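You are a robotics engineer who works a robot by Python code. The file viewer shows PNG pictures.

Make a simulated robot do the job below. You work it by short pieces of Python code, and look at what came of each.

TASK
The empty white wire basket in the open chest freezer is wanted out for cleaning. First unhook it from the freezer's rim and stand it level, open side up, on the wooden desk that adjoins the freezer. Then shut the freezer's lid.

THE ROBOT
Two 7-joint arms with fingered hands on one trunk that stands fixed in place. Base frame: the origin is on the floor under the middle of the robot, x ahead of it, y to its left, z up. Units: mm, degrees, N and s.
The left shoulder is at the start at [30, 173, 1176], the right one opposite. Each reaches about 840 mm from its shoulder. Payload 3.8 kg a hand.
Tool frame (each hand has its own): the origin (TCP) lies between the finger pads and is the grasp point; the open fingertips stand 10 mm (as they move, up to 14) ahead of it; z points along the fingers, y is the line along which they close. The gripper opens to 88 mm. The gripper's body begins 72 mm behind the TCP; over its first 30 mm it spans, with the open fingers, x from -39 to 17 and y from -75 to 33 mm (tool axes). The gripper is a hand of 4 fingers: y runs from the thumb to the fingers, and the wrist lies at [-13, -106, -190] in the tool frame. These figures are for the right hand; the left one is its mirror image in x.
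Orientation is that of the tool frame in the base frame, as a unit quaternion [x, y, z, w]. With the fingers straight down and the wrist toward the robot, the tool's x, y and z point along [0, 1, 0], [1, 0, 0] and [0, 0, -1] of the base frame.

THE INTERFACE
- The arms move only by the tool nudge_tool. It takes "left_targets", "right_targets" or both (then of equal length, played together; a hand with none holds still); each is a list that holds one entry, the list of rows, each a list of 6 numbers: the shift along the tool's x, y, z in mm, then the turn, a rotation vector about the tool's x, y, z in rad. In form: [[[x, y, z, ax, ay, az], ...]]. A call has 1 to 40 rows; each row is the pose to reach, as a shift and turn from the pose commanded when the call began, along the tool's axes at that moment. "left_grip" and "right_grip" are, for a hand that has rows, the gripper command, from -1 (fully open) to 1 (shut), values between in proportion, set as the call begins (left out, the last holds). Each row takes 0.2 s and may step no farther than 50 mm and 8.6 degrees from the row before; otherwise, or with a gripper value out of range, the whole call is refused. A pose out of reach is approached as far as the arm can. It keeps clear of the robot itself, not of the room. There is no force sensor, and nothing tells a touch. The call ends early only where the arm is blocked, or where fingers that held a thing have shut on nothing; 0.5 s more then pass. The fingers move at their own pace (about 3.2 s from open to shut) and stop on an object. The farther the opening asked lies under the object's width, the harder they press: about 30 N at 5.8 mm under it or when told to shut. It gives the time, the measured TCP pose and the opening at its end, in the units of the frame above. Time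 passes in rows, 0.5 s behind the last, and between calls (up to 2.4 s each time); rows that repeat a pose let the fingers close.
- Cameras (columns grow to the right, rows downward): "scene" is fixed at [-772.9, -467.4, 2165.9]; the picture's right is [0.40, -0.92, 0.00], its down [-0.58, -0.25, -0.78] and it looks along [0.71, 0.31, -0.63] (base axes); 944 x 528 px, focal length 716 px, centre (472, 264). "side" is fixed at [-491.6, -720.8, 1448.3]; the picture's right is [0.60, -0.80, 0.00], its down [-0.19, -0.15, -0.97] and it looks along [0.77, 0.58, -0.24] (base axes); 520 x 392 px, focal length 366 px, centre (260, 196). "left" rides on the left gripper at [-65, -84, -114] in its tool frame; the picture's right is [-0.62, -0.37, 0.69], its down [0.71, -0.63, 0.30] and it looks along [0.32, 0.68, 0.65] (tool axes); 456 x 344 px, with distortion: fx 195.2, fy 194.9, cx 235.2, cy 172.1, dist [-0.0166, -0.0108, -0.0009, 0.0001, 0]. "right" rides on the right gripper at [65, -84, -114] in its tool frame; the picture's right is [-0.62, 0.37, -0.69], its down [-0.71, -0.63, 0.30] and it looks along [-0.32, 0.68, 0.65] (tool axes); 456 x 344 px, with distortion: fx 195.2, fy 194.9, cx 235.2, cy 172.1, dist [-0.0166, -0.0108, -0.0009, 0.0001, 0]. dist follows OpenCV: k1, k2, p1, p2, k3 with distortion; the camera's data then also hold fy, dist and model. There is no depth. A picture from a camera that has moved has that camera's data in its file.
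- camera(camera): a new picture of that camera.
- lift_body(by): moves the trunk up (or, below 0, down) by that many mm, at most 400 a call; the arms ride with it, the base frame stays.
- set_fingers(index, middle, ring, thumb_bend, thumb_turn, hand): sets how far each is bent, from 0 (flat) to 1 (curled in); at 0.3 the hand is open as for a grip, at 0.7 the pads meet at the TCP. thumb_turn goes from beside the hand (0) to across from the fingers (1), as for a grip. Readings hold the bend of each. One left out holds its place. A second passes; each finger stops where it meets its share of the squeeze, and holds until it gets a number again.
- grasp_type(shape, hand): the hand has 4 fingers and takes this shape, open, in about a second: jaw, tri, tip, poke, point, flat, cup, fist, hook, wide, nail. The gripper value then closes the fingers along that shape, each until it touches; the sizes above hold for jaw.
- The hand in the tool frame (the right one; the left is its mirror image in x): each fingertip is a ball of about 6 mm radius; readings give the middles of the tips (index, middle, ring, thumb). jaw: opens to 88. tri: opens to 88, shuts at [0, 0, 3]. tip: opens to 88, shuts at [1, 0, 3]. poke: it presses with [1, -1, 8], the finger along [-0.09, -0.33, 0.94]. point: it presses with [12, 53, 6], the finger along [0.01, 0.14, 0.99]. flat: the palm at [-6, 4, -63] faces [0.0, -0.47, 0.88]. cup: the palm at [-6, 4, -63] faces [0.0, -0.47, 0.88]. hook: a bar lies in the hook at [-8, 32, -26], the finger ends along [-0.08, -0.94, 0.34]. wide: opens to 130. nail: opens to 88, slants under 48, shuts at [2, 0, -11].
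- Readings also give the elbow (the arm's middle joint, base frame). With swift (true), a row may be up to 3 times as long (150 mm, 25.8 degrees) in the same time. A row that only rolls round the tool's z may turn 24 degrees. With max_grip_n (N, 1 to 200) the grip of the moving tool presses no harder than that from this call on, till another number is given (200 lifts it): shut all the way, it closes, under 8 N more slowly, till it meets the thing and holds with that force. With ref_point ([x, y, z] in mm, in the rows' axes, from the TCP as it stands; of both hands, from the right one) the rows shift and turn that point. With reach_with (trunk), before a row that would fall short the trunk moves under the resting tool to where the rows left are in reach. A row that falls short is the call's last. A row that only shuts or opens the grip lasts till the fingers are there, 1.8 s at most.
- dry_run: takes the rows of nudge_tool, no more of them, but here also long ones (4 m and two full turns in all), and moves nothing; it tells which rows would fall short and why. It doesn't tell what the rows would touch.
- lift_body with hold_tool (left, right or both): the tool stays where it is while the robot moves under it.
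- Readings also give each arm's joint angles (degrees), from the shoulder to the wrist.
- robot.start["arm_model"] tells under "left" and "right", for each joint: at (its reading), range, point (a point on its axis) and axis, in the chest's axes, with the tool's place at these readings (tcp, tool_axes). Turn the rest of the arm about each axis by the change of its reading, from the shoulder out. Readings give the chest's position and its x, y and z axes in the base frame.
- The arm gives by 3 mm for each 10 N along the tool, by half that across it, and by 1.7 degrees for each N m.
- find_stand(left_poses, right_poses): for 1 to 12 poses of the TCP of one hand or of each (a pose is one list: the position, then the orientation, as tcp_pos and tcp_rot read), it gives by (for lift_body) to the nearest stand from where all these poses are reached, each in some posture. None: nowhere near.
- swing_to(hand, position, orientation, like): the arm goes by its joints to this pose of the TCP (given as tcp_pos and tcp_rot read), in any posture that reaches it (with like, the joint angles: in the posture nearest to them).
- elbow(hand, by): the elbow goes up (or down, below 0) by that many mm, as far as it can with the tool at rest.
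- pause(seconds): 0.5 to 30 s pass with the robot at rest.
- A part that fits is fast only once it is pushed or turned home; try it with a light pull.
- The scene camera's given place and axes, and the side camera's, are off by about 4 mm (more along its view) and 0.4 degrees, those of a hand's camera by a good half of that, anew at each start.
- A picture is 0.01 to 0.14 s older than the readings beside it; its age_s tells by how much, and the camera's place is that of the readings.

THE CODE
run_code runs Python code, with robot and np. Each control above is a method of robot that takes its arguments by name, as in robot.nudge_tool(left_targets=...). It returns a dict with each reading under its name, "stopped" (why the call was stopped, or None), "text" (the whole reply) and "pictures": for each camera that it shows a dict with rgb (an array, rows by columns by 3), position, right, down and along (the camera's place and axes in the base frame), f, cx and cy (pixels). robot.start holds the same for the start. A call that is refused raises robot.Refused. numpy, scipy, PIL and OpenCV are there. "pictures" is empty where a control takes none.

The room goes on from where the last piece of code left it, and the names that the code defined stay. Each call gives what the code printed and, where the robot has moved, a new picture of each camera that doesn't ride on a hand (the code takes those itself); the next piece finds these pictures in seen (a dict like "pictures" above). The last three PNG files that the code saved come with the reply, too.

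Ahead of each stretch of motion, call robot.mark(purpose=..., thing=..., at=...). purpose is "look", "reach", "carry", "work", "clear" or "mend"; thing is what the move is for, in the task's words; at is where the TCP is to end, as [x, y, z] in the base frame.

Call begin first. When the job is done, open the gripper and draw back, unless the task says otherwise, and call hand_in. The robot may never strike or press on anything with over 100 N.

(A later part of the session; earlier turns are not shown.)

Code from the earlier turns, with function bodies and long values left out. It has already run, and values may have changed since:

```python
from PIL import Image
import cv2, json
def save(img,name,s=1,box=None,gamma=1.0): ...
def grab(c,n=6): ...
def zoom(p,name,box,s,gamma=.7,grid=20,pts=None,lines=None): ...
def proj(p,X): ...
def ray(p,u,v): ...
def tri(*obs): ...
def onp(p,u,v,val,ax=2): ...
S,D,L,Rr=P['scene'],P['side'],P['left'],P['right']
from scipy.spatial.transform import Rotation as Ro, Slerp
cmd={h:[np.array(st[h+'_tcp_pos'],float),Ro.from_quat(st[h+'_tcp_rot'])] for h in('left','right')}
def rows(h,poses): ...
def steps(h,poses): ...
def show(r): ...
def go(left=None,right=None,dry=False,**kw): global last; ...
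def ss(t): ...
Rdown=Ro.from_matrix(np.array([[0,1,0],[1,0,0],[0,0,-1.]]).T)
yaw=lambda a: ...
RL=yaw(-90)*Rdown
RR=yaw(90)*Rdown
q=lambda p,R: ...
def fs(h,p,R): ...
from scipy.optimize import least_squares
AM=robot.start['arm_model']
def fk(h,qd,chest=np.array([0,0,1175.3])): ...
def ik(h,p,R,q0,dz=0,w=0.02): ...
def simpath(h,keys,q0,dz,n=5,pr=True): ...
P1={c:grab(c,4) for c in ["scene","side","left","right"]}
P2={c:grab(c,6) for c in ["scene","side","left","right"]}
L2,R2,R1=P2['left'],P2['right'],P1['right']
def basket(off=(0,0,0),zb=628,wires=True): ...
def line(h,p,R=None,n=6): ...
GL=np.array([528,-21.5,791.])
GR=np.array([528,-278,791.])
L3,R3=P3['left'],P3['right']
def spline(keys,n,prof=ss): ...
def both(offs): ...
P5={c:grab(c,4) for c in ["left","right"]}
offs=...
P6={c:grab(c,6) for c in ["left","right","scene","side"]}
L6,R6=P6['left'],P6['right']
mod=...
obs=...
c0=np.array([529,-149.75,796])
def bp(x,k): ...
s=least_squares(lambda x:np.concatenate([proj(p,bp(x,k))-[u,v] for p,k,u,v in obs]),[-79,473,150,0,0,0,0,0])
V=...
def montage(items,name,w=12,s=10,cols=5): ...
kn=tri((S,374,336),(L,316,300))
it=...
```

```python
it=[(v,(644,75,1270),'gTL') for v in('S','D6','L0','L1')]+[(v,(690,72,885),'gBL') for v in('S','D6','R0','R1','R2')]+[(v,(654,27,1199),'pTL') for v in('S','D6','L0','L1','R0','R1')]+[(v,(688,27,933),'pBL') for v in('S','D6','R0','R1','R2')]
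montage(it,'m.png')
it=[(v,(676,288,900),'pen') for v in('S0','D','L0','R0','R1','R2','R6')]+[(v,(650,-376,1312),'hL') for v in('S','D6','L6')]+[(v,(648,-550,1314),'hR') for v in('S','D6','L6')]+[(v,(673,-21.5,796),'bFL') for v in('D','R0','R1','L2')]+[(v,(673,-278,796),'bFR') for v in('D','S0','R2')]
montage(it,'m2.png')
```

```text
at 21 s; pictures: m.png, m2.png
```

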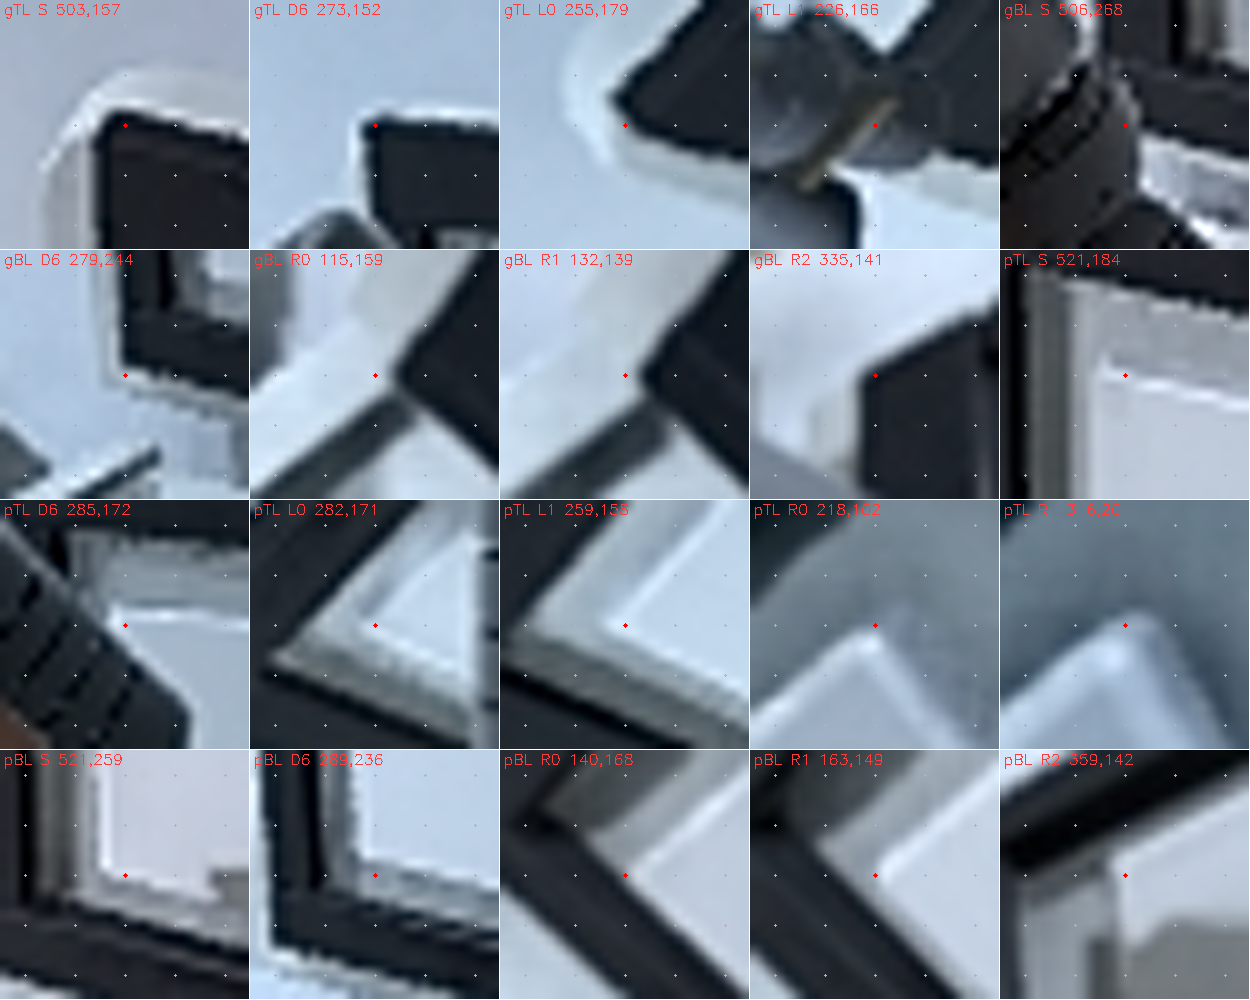

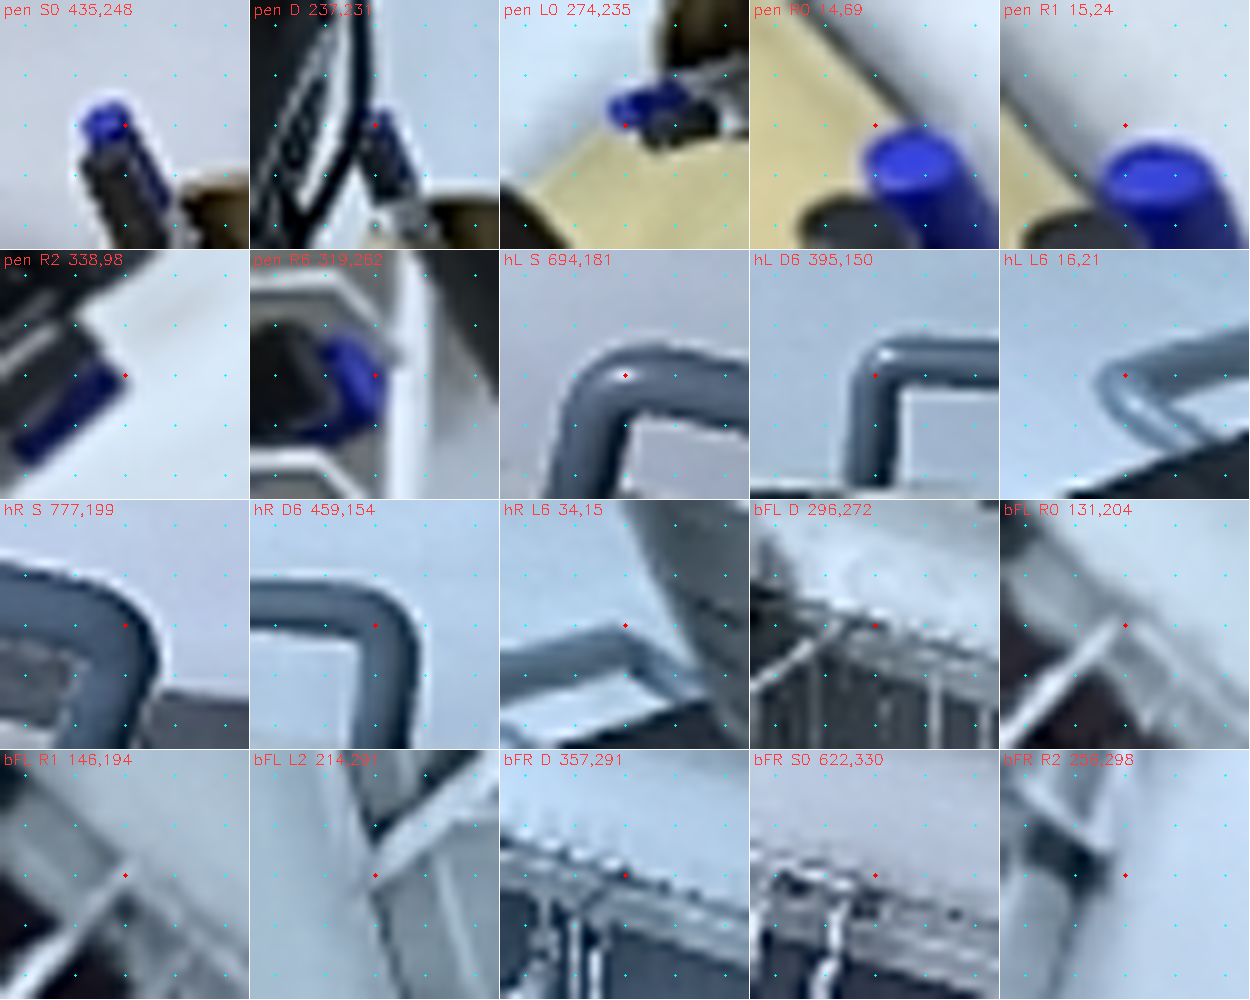

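```python
OB={
'pA':[('S',312.7,281.7),('L0',255,302.4),('L1',241.2,305.7),('R2',289.6,65.3),('R6',260,136.8)],
'pB':[('S',268.1,325.1),('R2',262.3,20.5),('R6',217.8,77.5)],
'pC':[('S',235.8,253.9),('L0',217.7,326.3)],
'knot':[('S',374.4,335.8),('L0',316.4,300.7),('L1',304.9,304.5)],
'dFR':[('S',485.2,284.6),('R0',94.5,143.3),('R1',104,125.4)],
'gBL':[('S',503,267.5),('D',278.7,243.1),('R0',116.7,159.5),('R1',133.3,139.3),('R2',333.4,141.2)],
'pTL':[('S',518.6,183.5),('D',283.8,170.8),('L0',280.6,170.8),('L1',257.3,158),('R0',217.4,103.6),('R1',315,23)],
'pBL':[('S',518.8,258.6),('D',287.3,234.5),('R0',140.4,167.9),('R1',163.7,149.1),('R2',357.9,140.7)],
'pen':[('S',433,247.6),('D',236.8,230.3),('L0',274,233.5),('R0',17.5,72.6),('R1',18.3,29.2),('R2',336.9,97.2),('R6',317.3,261.4)],
'hL':[('S',692.8,181.9),('D',395.9,149.4),('L6',15.3,21.7)],
'hR':[('S',775.6,199.2),('D',459.3,153.7),('L6',33.2,16.8)],
'bFL':[('D',293,271.7),('R0',130.8,203.6),('R1',146.4,193.2),('L2',214.2,291)],
'bFR':[('D',355.5,291.8),('S',620.2,331.5),('R2',254,295.5),('L0',397.5,141.5)],
'bNL':[('L2',406.5,119.8),('R2',201.5,57),('R0',13.5,329.5),('L0',407.5,255.5)],
'bNR':[('L2',267.5,55.8),('R2',57,125)],
}
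CI={'S':0,'D':1,'L':2,'R':3}
def corr(p,e):
    M=np.array([p['right'],p['down'],p['along']]).T
    p=dict(p);p['position']=p['position']+M@e[:3]
    M=M@Ro.from_rotvec(np.radians(e[3:])).as_matrix()
    p['right'],p['down'],p['along']=M.T
    return p
keys=list(OB)
X0=np.array([tri(*[(V[v],a,b) for v,a,b in OB[k]])[0] for k in keys])
EDG=[('L6',440,141.5,0),('L6',320,83,0),('R6',20,151,0),('R6',230,48,0),('L0',350,339,0),('S',260,346.3,0),('R6',40,203,1),('R6',200,319,1),('L6',293,77,1),('L6',279,92.5,1),('L0',385,308.5,1),('R0',20,194,1)]
def res(x):
    E=x[:24].reshape(4,6);zd,xf,yr=x[24:27];X=x[27:].reshape(-1,3)
    C={v:corr(V[v],E[CI[v[0]]]) for v in V};o=[]
    for k,Xk in zip(keys,X):
        for v,a,b in OB[k]: o+=list((proj(C[v],Xk)-[a,b])/(0.4 if v[0] in 'SD' else 0.7))
        if k in('pA','pB','pC','knot','dFR'): o.append((Xk[2]-zd)/1.5)
    for v,a,b,ax in EDG:
        oo,d=ray(C[v],a,b);Q=oo+d*(zd-oo[2])/d[2];o.append((Q[ax]-(xf,yr)[ax])/3)
    for i in range(4):
        f=1 if i<2 else .6
        o+=list(E[i]/(f*np.array([3,3,6,.3,.3,.3])))
    return np.array(o)
s=least_squares(res,np.r_[np.zeros(24),742,280,155,X0.ravel()],loss='soft_l1')
E=s.x[:24].reshape(4,6);print(E.round(2));cov=np.linalg.inv(s.jac.T@s.jac);sd=np.sqrt(np.diag(cov))
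print('desk',s.x[24:27].round(1),sd[24:27].round(1),'rms',np.sqrt((s.fun**2).mean()))
for k,X,d in zip(keys,s.x[27:].reshape(-1,3),sd[27:].reshape(-1,3)): print(k,X.round(1),d.round(1))
C={v:corr(V[v],E[CI[v[0]]]) for v in V}
obs2=[(C['L6'] if p is L6 else C['R6'],k,u,v) for p,k,u,v in obs]
s2=least_squares(lambda x:np.concatenate([proj(p,bp(x,k))-[u,v] for p,k,u,v in obs2]),[-79,473,150,0,0,0,0,0])
print(s2.x.round(1),s2.fun.round(1));print({k:bp(s2.x,k).round() for k in mod})
```

```text
[[ 0.87 -1.57  1.28 -0.07  0.2  -0.23]
 [ 1.23  0.74  2.35 -0.11  0.12 -0.41]
 [ 3.11  0.11 -2.69  0.05  0.02  0.09]
 [ 0.63  0.43 -5.15 -0.09  0.02  0.35]]
desk [747.7 276.8 150.6] [2.7 1.8 1.6] rms 0.7325903523522089
pA [549.6 634.3 747.3] [2.1 2.6 3. ]
pB [336.8 642.7 748.1] [1.9 2.5 2.9]
pC [563.5 933.2 747.9] [3.1 3.6 3.1]
knot [423.4 347.5 747.6] [1.8 1.9 3. ]
dFR [748.7 150.4 748.2] [2.  1.4 3.1]
gBL [691.3  72.3 885.3] [1.5 1.1 2.6]
pTL [ 651.3   26.5 1201.4] [1.3 0.9 2.1]
pBL [687.1  26.7 935.7] [1.3 1.  2.4]
pen [675.3 283.9 900.2] [1.9 1.5 2.7]
hL [ 649.3 -378.9 1313.5] [2.5 1.5 2.4]
hR [ 649.9 -552.2 1315.4] [3.1 1.6 2.5]
bFL [672.6 -19.9 793. ] [1.9 1.2 3. ]
bFR [ 668.3 -281.8  796.8] [2.8 1.1 3.7]
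bNL [384.1 -19.4 796.9] [1.  1.  2.5]
bNR [ 381.9 -277.6  792.7] [1.  1.1 2.7]
[-8.120e+01  4.734e+02  1.514e+02 -2.000e-01 -1.500e+00  3.000e-01
  7.200e+00  1.100e+00] [-1.1  1.2 -0.5 -0.1  0.6  0.6 -0.5  0.8 -0.7  1.4 -0.7 -0.8 -0.6 -3.1
 -0.6 -1.  -0.3  0.3  0.1 -0.5]
{'TNL': array([303., 455., 943.]), 'TNR': array([305., 191., 944.]), 'TFL': array([591., 456., 951.]), 'TFR': array([592., 193., 952.]), 'BNL': array([325., 454., 774.]), 'BNR': array([327., 190., 776.]), 'BFL': array([578., 456., 781.]), 'BFR': array([580., 192., 782.])}
at 21 s; pictures: none, as the robot has not moved
```

```python
o=np.array([-79,473,119.]);Rp=Ro.from_euler('y',1.0,degrees=True)
r=go(line('left',GL+o,Rp*RL,7),line('right',GR+o,Rp*RR,7))
def cg(c,n=4): return corr(grab(c,n),E[{'scene':0,'side':1,'left':2,'right':3}[c]])
P7={c:cg(c) for c in ["left","right"]}
zoom(P7['left'],'l.png',(130,0,456,344),3,gamma=.9,lines=basket(o,wires=False))
zoom(P7['right'],'r.png',(0,100,330,344),4,gamma=.9)
```

```text
left max step (np.float64(6.6), np.float64(0.2)) 7
right max step (np.float64(6.6), np.float64(0.2)) 7
stopped None clock 22.7 chest [-1.3, 0.3, 1076.5]
left [450.1, 452.3, 917.8] [1.0, -0.001, -0.007, 0.002] gap 0.0 bend [0.7, 0.71, 0.71, 0.69, 1.0] q [49.0, 48.6, 22.0, 55.9, -2.2, 87.6, -122.0] elb [212.8, 414.6, 1187.6]
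   err [1.1 0.8 7.8] [-0.23 -0.2  -0.11] tips [[-4.2, 2.2, 4.5], [10.8, 4.4, 3.3], [22.8, 4.1, -0.2], [0.2, -6.9, 1.2]]
right [449.2, 195.7, 915.1] [-0.001, 1.0, 0.003, -0.008] gap 0.3 bend [0.71, 0.71, 0.71, 0.68, 1.0] q [-11.0, 61.7, 31.0, 83.9, -20.8, 32.9, -47.3] elb [317.5, -147.2, 1218.2]
   err [0.2 0.7 5.1] [ 0.34 -0.08  0.11] tips [[4.0, 1.4, 2.7], [-9.6, 2.1, 2.5], [-22.9, 3.1, 0.7], [-0.4, -8.4, 2.2]]
at 23 s; pictures: scene, side, l.png, r.png
```

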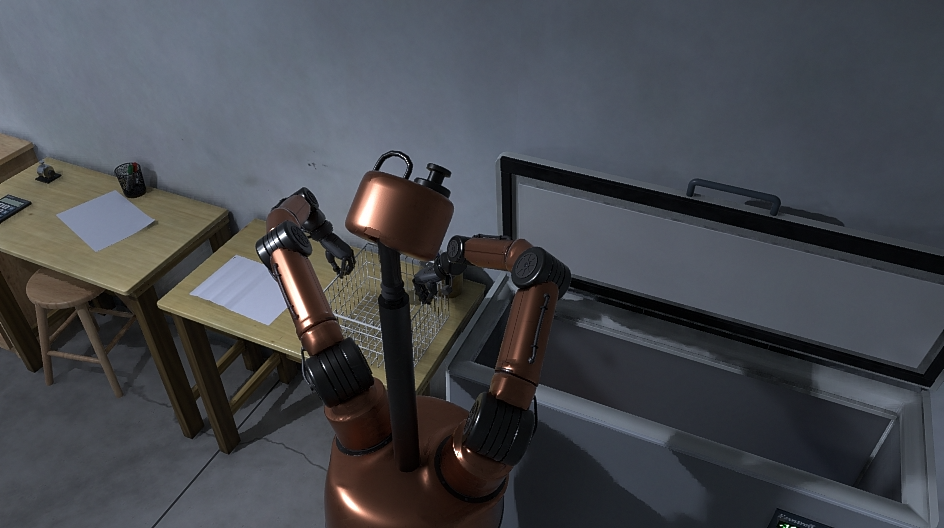

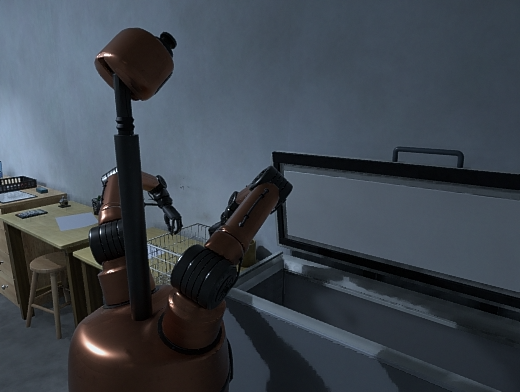

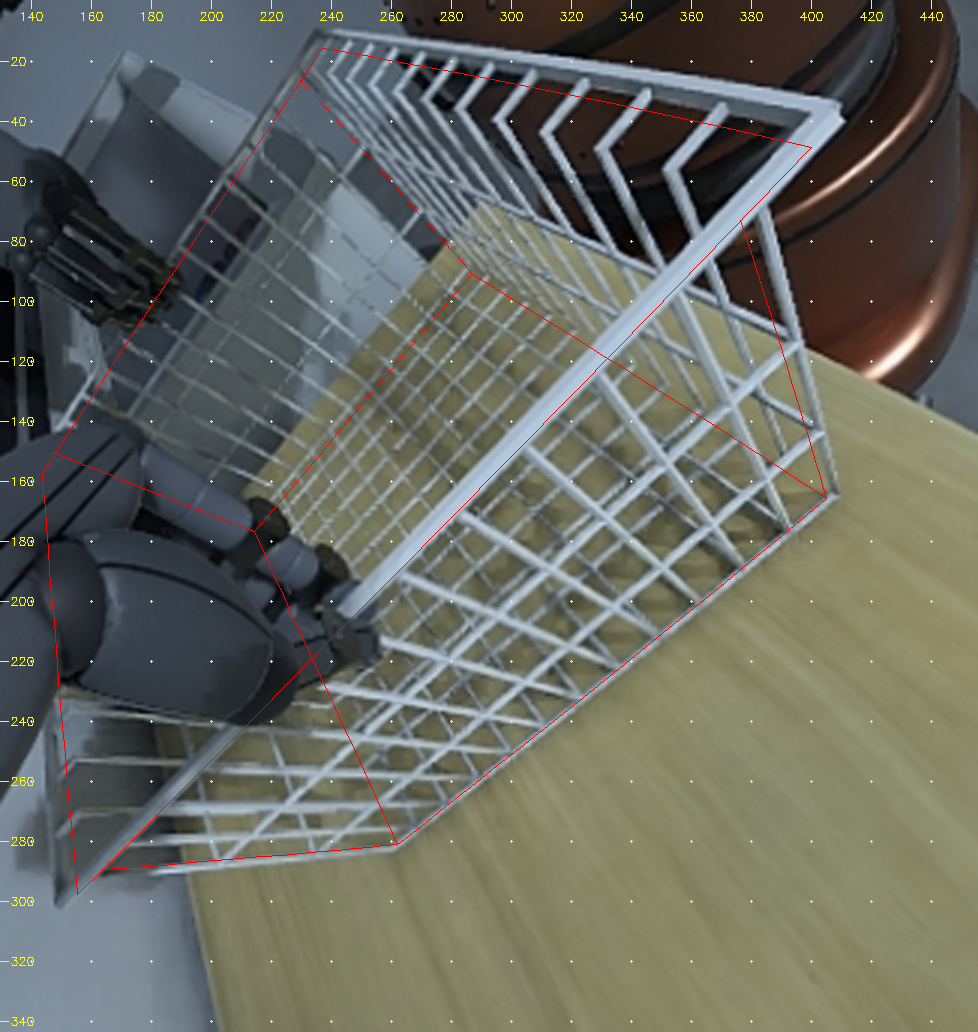

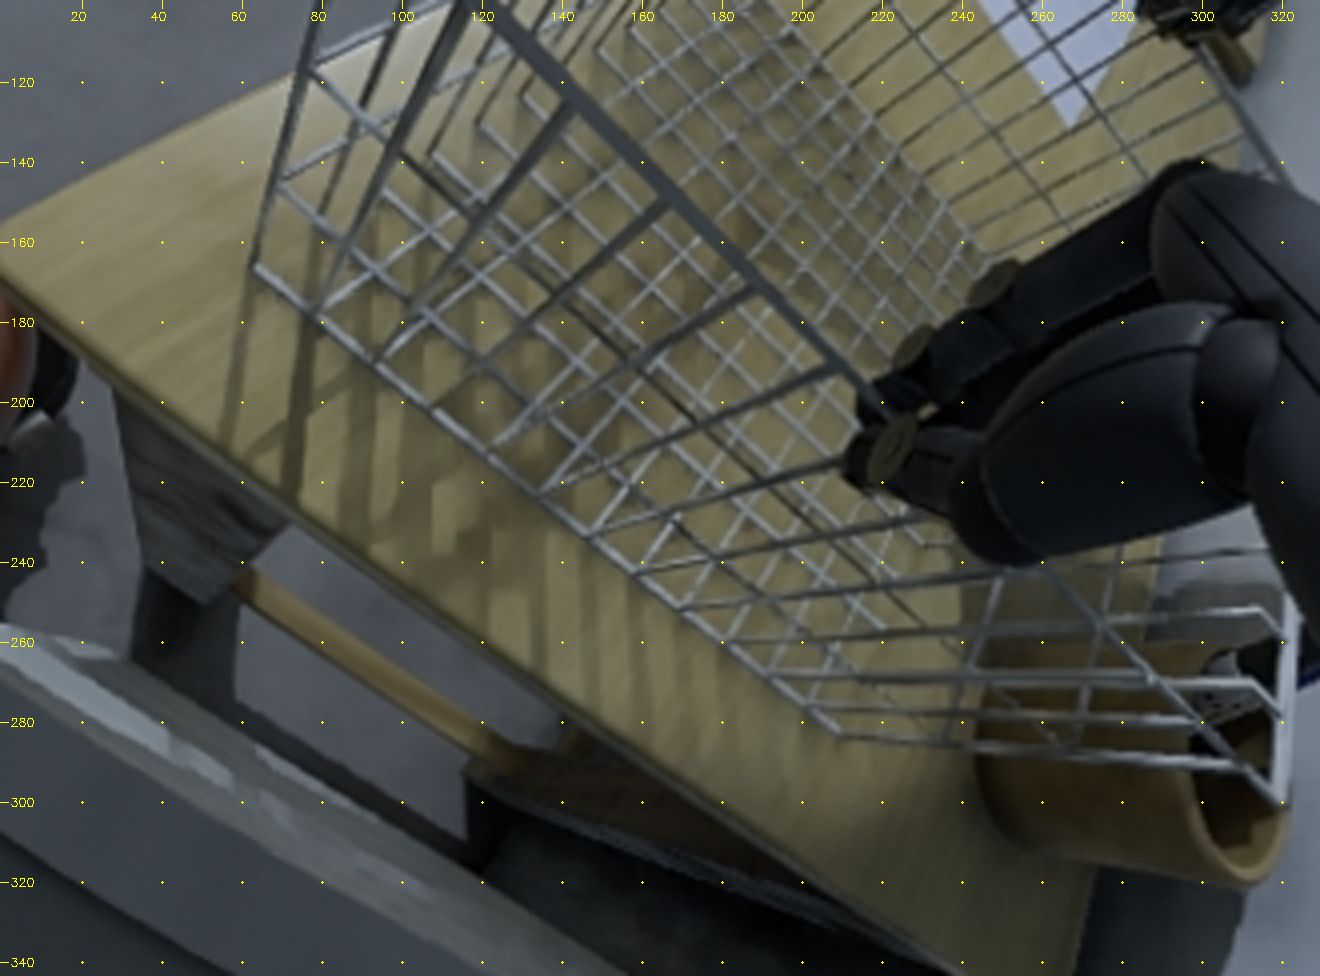

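```python
robot.mark(purpose="clear",thing="white wire basket",at=[449,195,990])
r=go([(cmd['left'][0]+[0,0,6],cmd['left'][1])],[(cmd['right'][0]+[0,0,4],cmd['right'][1])],dry=True)
lp=[(cmd['left'][0]+[0,0,6],cmd['left'][1])]*6; rp=[(cmd['right'][0]+[0,0,4],cmd['right'][1])]*6
r=go(lp,rp,left_grip=-0.1,right_grip=-0.1)
def RP(th): return Ro.from_euler('y',-(90-th),degrees=True)*Rdown
print(RP(50).as_matrix().round(2))
H=np.array([738,873.6]);A0=82.3;B0=np.array([649.5,1317])
def bar(a,H=None,B=None):
    H=globals()['H'] if H is None else H;B=B0 if B is None else B
    t=np.radians(A0-a);d=B-H
    return H+np.array([d[0]*np.cos(t)-d[1]*np.sin(t),d[0]*np.sin(t)+d[1]*np.cos(t)])
YG=-445
def hp(a,depth=10,th0=50,th1=5):
    b=bar(a);R=RP(th1+(th0-th1)*a/A0)
    return (np.array([b[0],YG,b[1]])+R.apply([0,0,depth]),R)
qq=simpath('right',[tuple(cmd['right']),([449,190,1010],RR),hp(A0,-60),hp(A0)]+[hp(a) for a in(70,55,40,25,12,0)]+[hp(0,-60)],r['right_joint angles'],-100)
```

```text
left max step (np.float64(6.0), np.float64(0.0)) 1
right max step (np.float64(4.0), np.float64(0.0)) 1
every row is in reach
left fingertips at the last pose, as now bent (base frame): [[444.0, 449.0, 913.0], [459.0, 448.0, 914.0], [472.0, 448.0, 917.0], [449.0, 459.0, 915.0]]
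right fingertips at the last pose, as now bent (base frame): [[445.0, 197.0, 912.0], [459.0, 197.0, 912.0], [472.0, 198.0, 914.0], [449.0, 187.0, 913.0]]
left max step (np.float64(6.0), np.float64(0.0)) 6
right max step (np.float64(4.0), np.float64(0.0)) 6
stopped None clock 24.1 chest [-0.1, 0.8, 1075.6]
left [450.5, 452.6, 917.6] [1.0, 0.003, -0.008, 0.002] gap 47.2 bend [0.48, 0.48, 0.48, 0.5, 1.0] q [49.1, 48.4, 21.9, 56.1, -2.2, 87.5, -121.7] elb [212.9, 417.6, 1184.3]
   err [1.5 1.1 1.6] [-0.23 -0.08  0.35] tips [[-5.1, 31.3, 2.3], [9.3, 30.2, 3.1], [23.4, 30.3, -0.1], [-0.7, -31.0, 1.8]]
right [448.4, 194.9, 916.5] [0.0, 1.0, 0.001, -0.009] gap 49.5 bend [0.48, 0.48, 0.48, 0.46, 1.0] q [-11.1, 61.6, 31.0, 83.9, -20.7, 33.0, -47.1] elb [317.5, -147.2, 1218.2]
   err [-0.6 -0.1  2.5] [ 0.11  0.03 -0.  ] tips [[4.6, 30.8, 3.3], [-8.5, 30.1, 2.9], [-24.0, 29.4, 1.1], [-0.3, -31.0, 3.2]]
[[ 0.    0.77  0.64]
 [ 1.    0.    0.  ]
 [ 0.    0.64 -0.77]]
right [ 449  190 1010] e 0.0 [-13.  53.  34.  81. -18.  43. -45.] elb [ 294. -156. 1263.] wr [ 462.   84. 1200.]
right [ 611. -445. 1363.] e 0.0 [ 34.  21.  24.  47.   8.  37. -37.] elb [ 159. -338. 1323.] wr [ 408. -458. 1440.]
right [ 656. -445. 1309.] e 0.0 [ 33.  28.  24.  47.   8.  31. -39.] elb [ 189. -346. 1300.] wr [ 453. -458. 1387.]
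right [ 564. -445. 1281.] e 0.1 [ 88.  16.  75.  86.  47.  13. -84.] elb [  67. -371. 1330.] wr [ 354. -458. 1334.]
right [ 464. -445. 1221.] e 0.0 [ 117.   50.  116.  114.   49.   -7. -113.] elb [ -49. -461. 1203.] wr [ 248. -458. 1244.]
right [ 383. -445. 1137.] e 0.0 [ 125.   79.  116.  132.   36.   -8. -123.] elb [-124. -458. 1051.] wr [ 166. -458. 1129.]
right [ 327. -445. 1035.] e 40.3 [ 127.  108.  106.  136.   58.   -6. -170.] elb [-130. -395.  901.] wr [ 146. -439. 1010.]
right [ 301. -445.  938.] e 63.8 [ 127.  116.   95.  112.    1.   34. -126.] elb [-117. -364.  858.] wr [ 149. -501.  866.]
right [ 297. -445.  844.] e 62.5 [ 127.   99.   62.  102.   42.   63. -170.] elb [-135. -404.  918.] wr [ 104. -469.  750.]
right [ 227. -445.  851.] e 33.1 [ 127.   86.   49.  100.   50.   81. -170.] elb [-144. -431.  981.] wr [  38. -489.  750.]
at 24 s; pictures: scene, side
```

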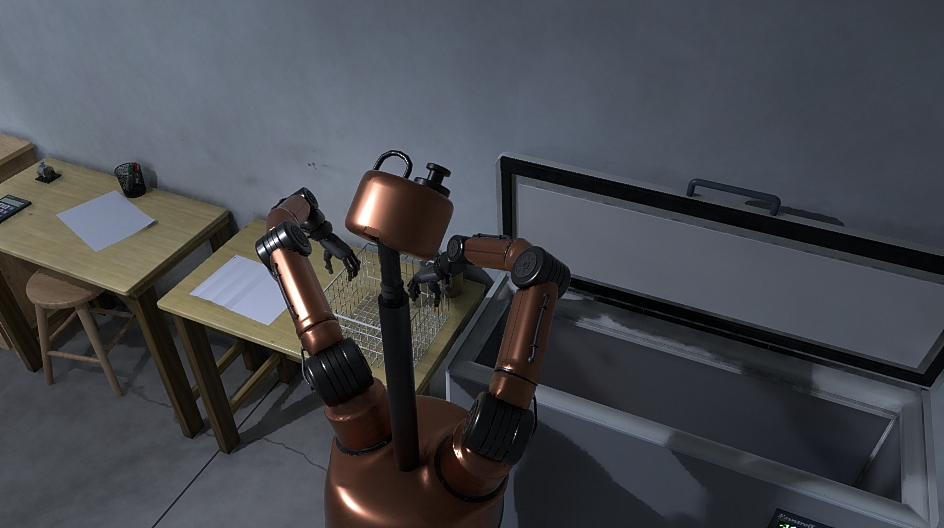

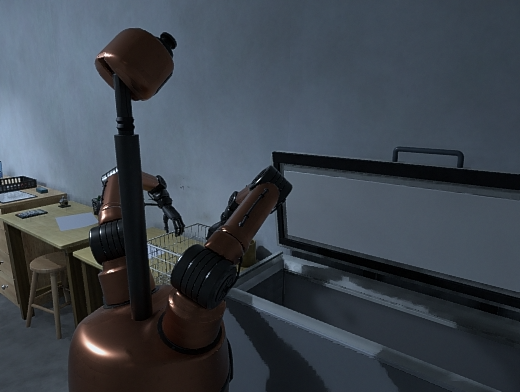

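```python
for YG in(-445,-510):
  for th0,th1 in((50,5),(50,20),(50,35),(50,50)):
    ks=[([449,190,1010],RR),hp(A0,-60,th0,th1),hp(A0,10,th0,th1)]+[hp(a,10,th0,th1) for a in(75,70,62,55,47,40,32,25,18,12,6,0)]+[hp(0,-50,th0,th1)]
    r=robot.dry_run(right_targets=[rows('right',ks)])
    print(YG,th0,th1,r['text'][:700],'\n')
print(r.keys())
```

```text
-445 50 5 right hand would fall short: row 12, 13, 14, 15, 16 (row 12: joint 6, 7 at its end (1 is at the shoulder); short by 56.0 mm and 4.0 degrees; another posture of the arm reaches the last pose; with reach_with the robot looks for a place from which the rows are in reach)
right fingertips at the last pose, as now bent (base frame): [[242.0, -440.0, 880.0], [242.0, -454.0, 879.0], [240.0, -469.0, 880.0], [237.0, -445.0, 819.0]] 

-445 50 20 right hand would fall short: row 12, 13, 14, 15, 16 (row 12: joint 6, 7 at its end (1 is at the shoulder); short by 16.0 mm and 1.0 degrees; another posture of the arm reaches the last pose; with reach_with the robot looks for a place from which the rows are in reach)
right fingertips at the last pose, as now bent (base frame): [[252.0, -440.0, 890.0], [252.0, -454.0, 890.0], [250.0, -469.0, 890.0], [231.0, -445.0, 832.0]] 

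-445 50 35 every row is in reach
right fingertips at the last pose, as now bent (base frame): [[265.0, -440.0, 897.0], [265.0, -454.0, 897.0], [263.0, -469.0, 898.0], [230.0, -445.0, 847.0]] 

-445 50 50 every row is in reach
right fingertips at the last pose, as now bent (base frame): [[279.0, -440.0, 901.0], [279.0, -454.0, 901.0], [278.0, -469.0, 902.0], [232.0, -445.0, 862.0]] 

-510 50 5 right hand would fall short: row 2, 3, 13, 14, 15, 16 (row 2: the arm is stretched; short by 15.0 mm and 2.0 degrees; another posture of the arm reaches the last pose; with reach_with the robot looks for a place from which the rows are in reach)
right fingertips at the last pose, as now bent (base frame): [[242.0, -505.0, 879.0], [242.0, -519.0, 879.0], [240.0, -534.0, 880.0], [237.0, -510.0, 819.0]] 

-510 50 20 right hand would fall short: row 2, 3, 14, 15, 16 (row 2: the arm is stretched; short by 15.0 mm and 2.0 degrees; another posture of the arm reaches the last pose; with reach_with the robot looks for a place from which the rows are in reach)
right fingertips at the last pose, as now bent (base frame): [[252.0, -505.0, 890.0], [252.0, -519.0, 890.0], [250.0, -534.0, 890.0], [231.0, -510.0, 832.0]] 

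-510 50 35 right hand would fall short: row 2, 3 (row 2: the arm is stretched; short by 15.0 mm and 2.0 degrees; another posture of the arm reaches the last pose; with reach_with the robot looks for a place from which the rows are in reach)
right fingertips at the last pose, as now bent (base frame): [[265.0, -505.0, 897.0], [265.0, -519.0, 897.0], [263.0, -534.0, 898.0], [230.0, -510.0, 847.0]] 

-510 50 50 right hand would fall short: row 2, 3 (row 2: the arm is stretched; short by 15.0 mm and 2.0 degrees; another posture of the arm reaches the last pose; with reach_with the robot looks for a place from which the rows are in reach)
right fingertips at the last pose, as now bent (base frame): [[279.0, -505.0, 901.0], [279.0, -519.0, 901.0], [278.0, -534.0, 902.0], [232.0, -510.0, 861.0]] 

dict_keys(['stopped', 'text', 'right hand would fall short', 'right fingertips at the last pose, as now bent (base frame)', 'pictures'])
at 24 s; pictures: scene, side
```

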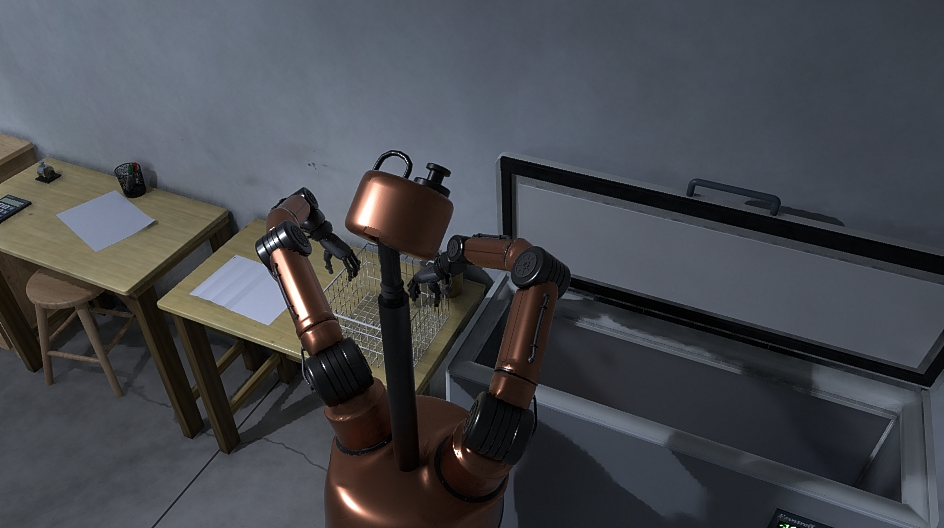

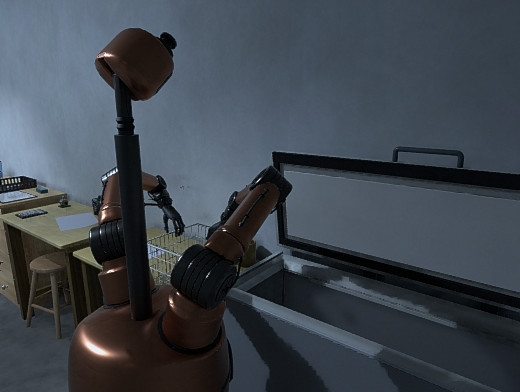

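```python
YG=-445
def swivel(h,p,R,phi,dz=-100):
    ch=np.array([0,0,1175.3+dz]);m=AM[h]
    _,R0,pts=fk(h,m['at'],ch);sh=pts[1]
    wt=R0.inv().apply(pts[5]-(np.array(m['tcp'])+ch));w=np.array(p)+R.apply(wt)
    l1=np.linalg.norm(pts[3]-sh);l2=np.linalg.norm(pts[5]-pts[3]);d=np.linalg.norm(w-sh);u=(w-sh)/d
    a=(l1*l1-l2*l2+d*d)/(2*d);rr=np.sqrt(max(l1*l1-a*a,0))
    e1=np.array([0,0,1.])-u[2]*u;e1/=np.linalg.norm(e1);e2=np.cross(u,e1)
    el=sh+a*u+rr*(np.cos(np.radians(phi))*e1+np.sin(np.radians(phi))*e2)
    def f(x):
        A,B,pt=fk(h,x,ch);return np.r_[A-p,300*(B*R.inv()).as_rotvec(),.3*(pt[3]-el)]
    s=least_squares(f,[60,40,phi*.7,100,-30,-30,0],max_nfev=40)
    return s.x.round(),el.round(),round(s.cost,1)
for a in(82,70,55,40,25,12,0):
    print(a,[list(map(int,swivel('right',*hp(a,10,50,33),phi)[0])) for phi in(-20,0,25,50)])
zoom(V['S6'],'s.png',(420,240,640,420),6,gamma=.6)
zoom(V['D6'],'d.png',(215,225,335,315),10,gamma=.6,grid=10)
zoom(V['L6'],'l.png',(0,0,200,190),6,gamma=.6)
```

```text
82 [[-7, 35, -63, 48, -99, -47, 114], [3, 29, -36, 48, -120, -39, 118], [23, 26, 5, 48, 27, 32, -49], [42, 30, 45, 48, -13, 30, -29]]
70 [[-34, 28, -92, 83, -79, -54, 87], [-29, 16, -73, 83, -93, -40, 85], [48, 7, 23, 83, -119, -24, 94], [88, 21, 82, 83, -1, 15, -40]]
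55 [[132, -29, 66, 110, -69, -69, 65], [112, -14, 60, 110, -77, -53, 59], [-6, -8, -42, 110, -87, -32, 55], [134, 25, 114, 110, -107, -11, 62]]
40 [[144, -27, 68, 129, -66, -87, 45], [116, -11, 52, 129, -72, -70, 38], [-6, -14, -58, 129, -78, -48, 31], [149, 33, 112, 129, -82, -25, 24]]
25 [[8, 25, -75, 137, -69, -103, 21], [43, 10, -33, 137, -75, -85, 15], [134, 20, 68, 137, -81, -61, 10], [144, 42, 87, 137, -86, -38, 6]]
12 [[45, 38, -41, 133, -72, -110, 2], [74, 30, -7, 133, -79, -92, -3], [113, 36, 38, 133, -87, -69, -6], [133, 54, 64, 133, -96, -45, -5]]
0 [[58, 55, -28, 122, -71, -113, -7], [78, 50, -4, 122, -81, -96, -12], [104, 54, 26, 122, -92, -73, -13], [124, 67, 49, 122, -105, -51, -9]]
at 24 s; pictures: s.png, d.png, l.png
```

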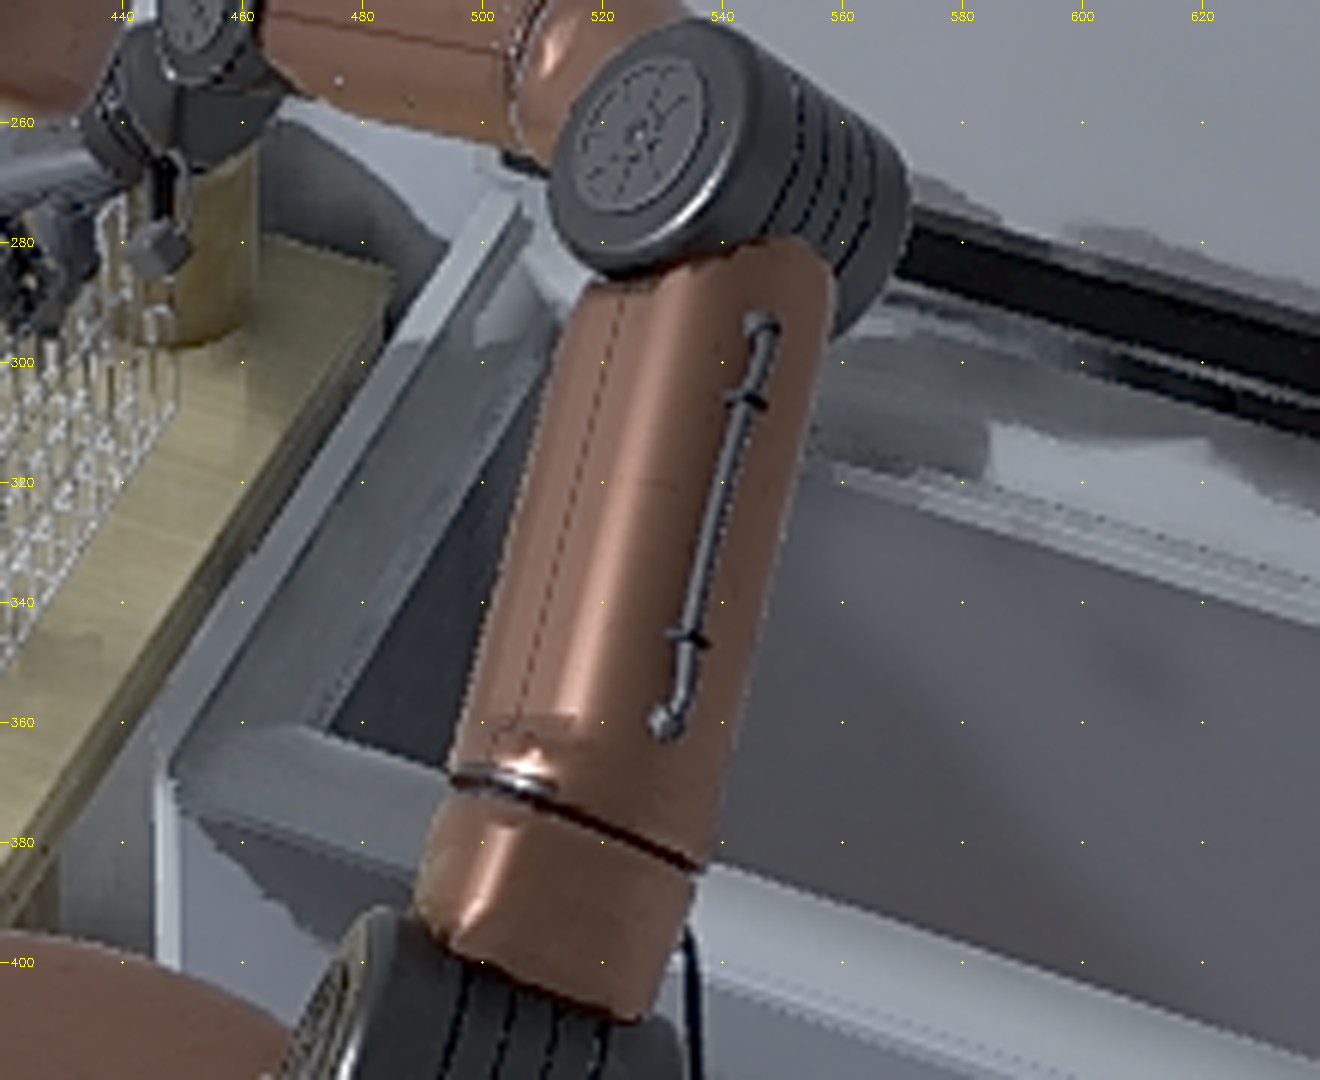

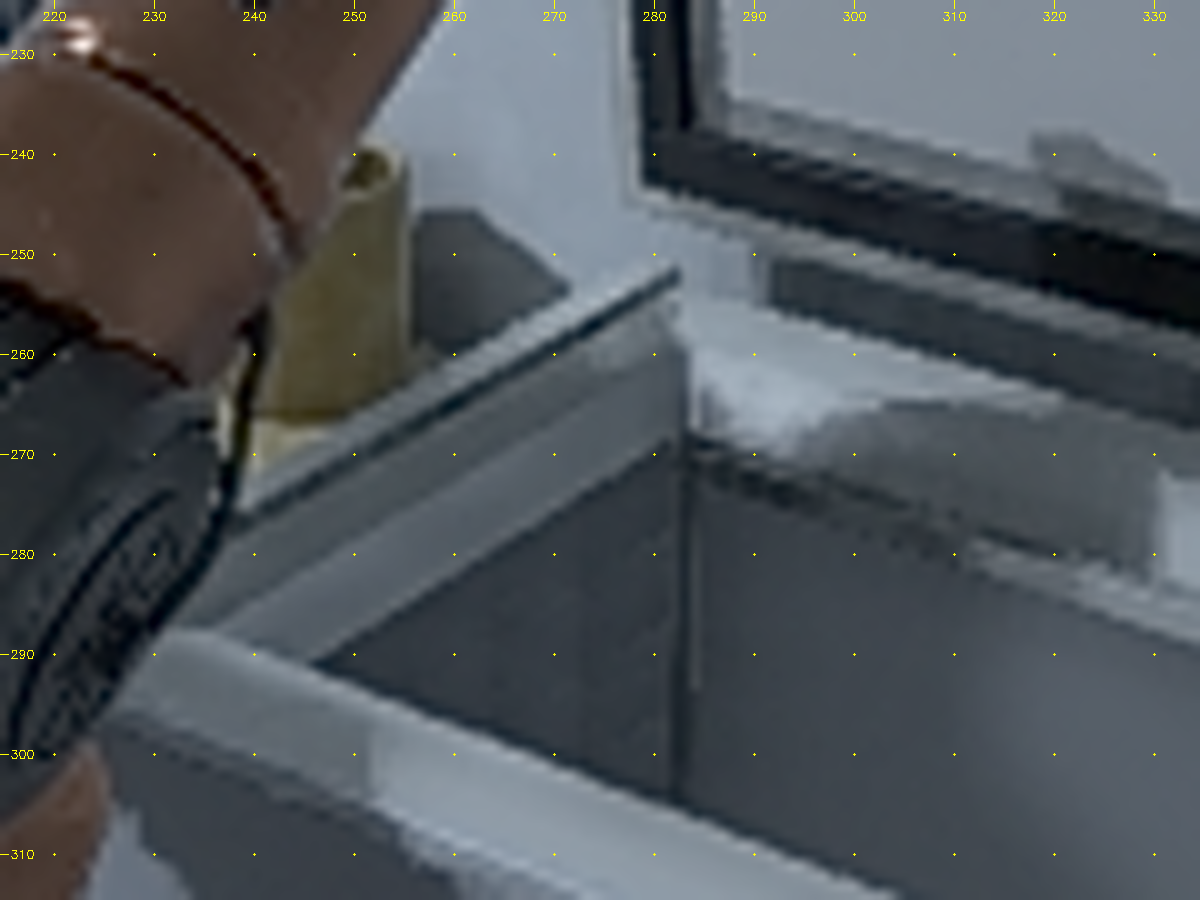

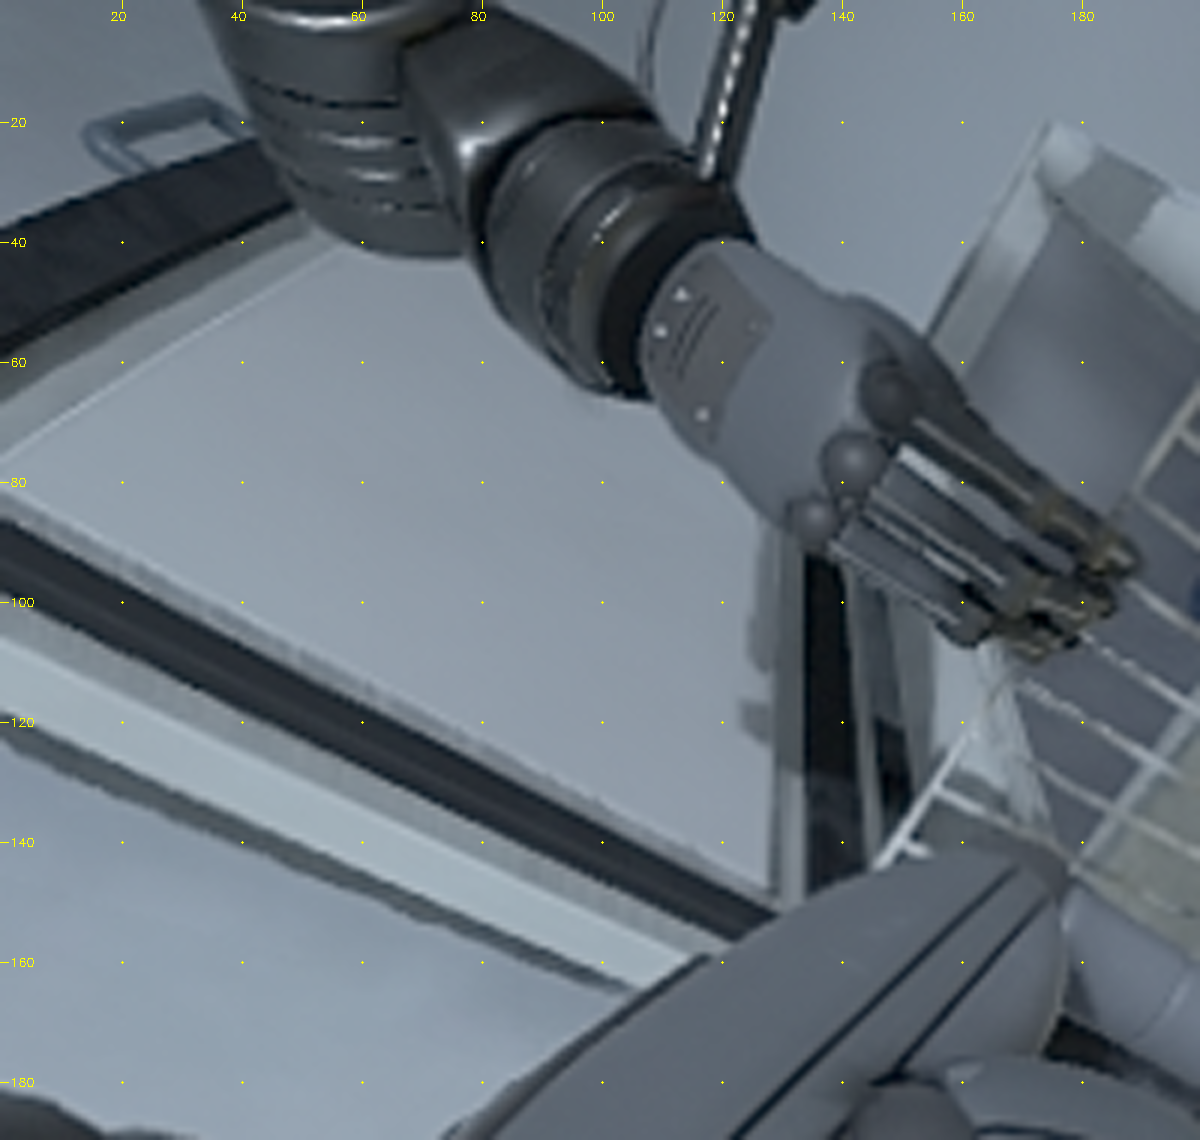

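```python
print('lip rear',tri((C['S6'],506,273.5),(C['D6'],282.5,251.3)),'lip front',tri((C['S6'],448,367),(C['R2'],217,8),(C['L0'],395,291)))
for dzz in(-60,0,100,200):
  for YG in(-410,-445,-480,-510):
    out=[]
    for th0,th1 in((45,10),(45,20),(45,25),(45,30),(45,35),(45,40),(45,45)):
        ks=[hp(A0,-60,th0,th1),hp(A0,10,th0,th1)]+[hp(a,10,th0,th1) for a in(75,70,62,55,47,40,32,25,18,12,6,0)]+[hp(0,-50,th0,th1)]
        ks=[([449,190,1010],RR)]+[(p-[0,0,dzz],R) for p,R in ks]
        r=robot.dry_run(right_targets=[rows('right',ks)])
        t=r['text'];out.append((th1,'ok' if 'every row' in t else t[t.find('(')+1:t.find('(')+22]))
    print(dzz,YG,out)
```

```text
lip rear (array([726.6,  74.8, 837. ]), [1.8, 1.8]) lip front (array([328.7,  74.3, 834.2]), [0.5, 1.0, 1.3])
-60 -410 [(10, 'ok'), (20, 'ok'), (25, 'row 13: joint 6, 7 at'), (30, 'row 13: joint 6, 7 at'), (35, 'row 15: joint 2, 7 at'), (40, 'ok'), (45, 'ok')]
-60 -445 [(10, 'row 12: joint 6, 7 at'), (20, 'row 15: joint 2, 7 at'), (25, 'ok'), (30, 'ok'), (35, 'ok'), (40, 'ok'), (45, 'ok')]
-60 -480 [(10, 'row 2: the arm is str'), (20, 'row 2: the arm is str'), (25, 'row 2: the arm is str'), (30, 'row 2: the arm is str'), (35, 'row 2: the arm is str'), (40, 'row 2: the arm is str'), (45, 'row 2: the arm is str')]
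-60 -510 [(10, 'row 2: the arm is str'), (20, 'row 2: the arm is str'), (25, 'row 2: the arm is str'), (30, 'row 2: the arm is str'), (35, 'row 2: the arm is str'), (40, 'row 2: the arm is str'), (45, 'row 2: the arm is str')]
0 -410 [(10, 'row 11: joint 6, 7 at'), (20, 'row 12: joint 6, 7 at'), (25, 'row 12: joint 6, 7 at'), (30, 'row 12: joint 6, 7 at'), (35, 'row 13: joint 6, 7 at'), (40, 'row 13: joint 6, 7 at'), (45, 'row 15: joint 2, 7 at')]
0 -445 [(10, 'row 12: joint 6, 7 at'), (20, 'row 12: joint 6, 7 at'), (25, 'row 12: joint 6, 7 at'), (30, 'row 13: joint 6, 7 at'), (35, 'row 13: joint 6, 7 at'), (40, 'ok'), (45, 'ok')]
0 -480 [(10, 'row 12: joint 6, 7 at'), (20, 'row 13: joint 6, 7 at'), (25, 'row 13: joint 6, 7 at'), (30, 'row 14: joint 6, 7 at'), (35, 'row 14: joint 6, 7 at'), (40, 'ok'), (45, 'ok')]
0 -510 [(10, 'row 13: joint 6, 7 at'), (20, 'row 14: joint 6, 7 at'), (25, 'row 14: joint 6, 7 at'), (30, 'row 15: joint 6, 7 at'), (35, 'row 16: joint 6, 7 at'), (40, 'ok'), (45, 'ok')]
100 -410 [(10, 'ok'), (20, 'ok'), (25, 'ok'), (30, 'ok'), (35, 'ok'), (40, 'ok'), (45, 'ok')]
100 -445 [(10, 'ok'), (20, 'ok'), (25, 'ok'), (30, 'ok'), (35, 'ok'), (40, 'row 12: joint 6, 7 at'), (45, 'row 13: joint 6, 7 at')]
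100 -480 [(10, 'ok'), (20, 'ok'), (25, 'ok'), (30, 'ok'), (35, 'ok'), (40, 'row 13: joint 6, 7 at'), (45, 'row 16: joint 6, 7 at')]
100 -510 [(10, 'row 12: joint 6, 7 at'), (20, 'row 12: joint 6, 7 at'), (25, 'row 13: joint 6, 7 at'), (30, 'row 13: joint 6, 7 at'), (35, 'row 16: joint 6, 7 at'), (40, 'row 16: joint 6, 7 at'), (45, 'ok')]
200 -410 [(10, 'ok'), (20, 'ok'), (25, 'ok'), (30, 'ok'), (35, 'ok'), (40, 'ok'), (45, 'ok')]
200 -445 [(10, 'ok'), (20, 'ok'), (25, 'ok'), (30, 'ok'), (35, 'ok'), (40, 'ok'), (45, 'ok')]
200 -480 [(10, 'ok'), (20, 'ok'), (25, 'ok'), (30, 'ok'), (35, 'ok'), (40, 'ok'), (45, 'ok')]
200 -510 [(10, 'ok'), (20, 'ok'), (25, 'ok'), (30, 'ok'), (35, 'ok'), (40, 'ok'), (45, 'ok')]
at 24 s; pictures: scene, side
```

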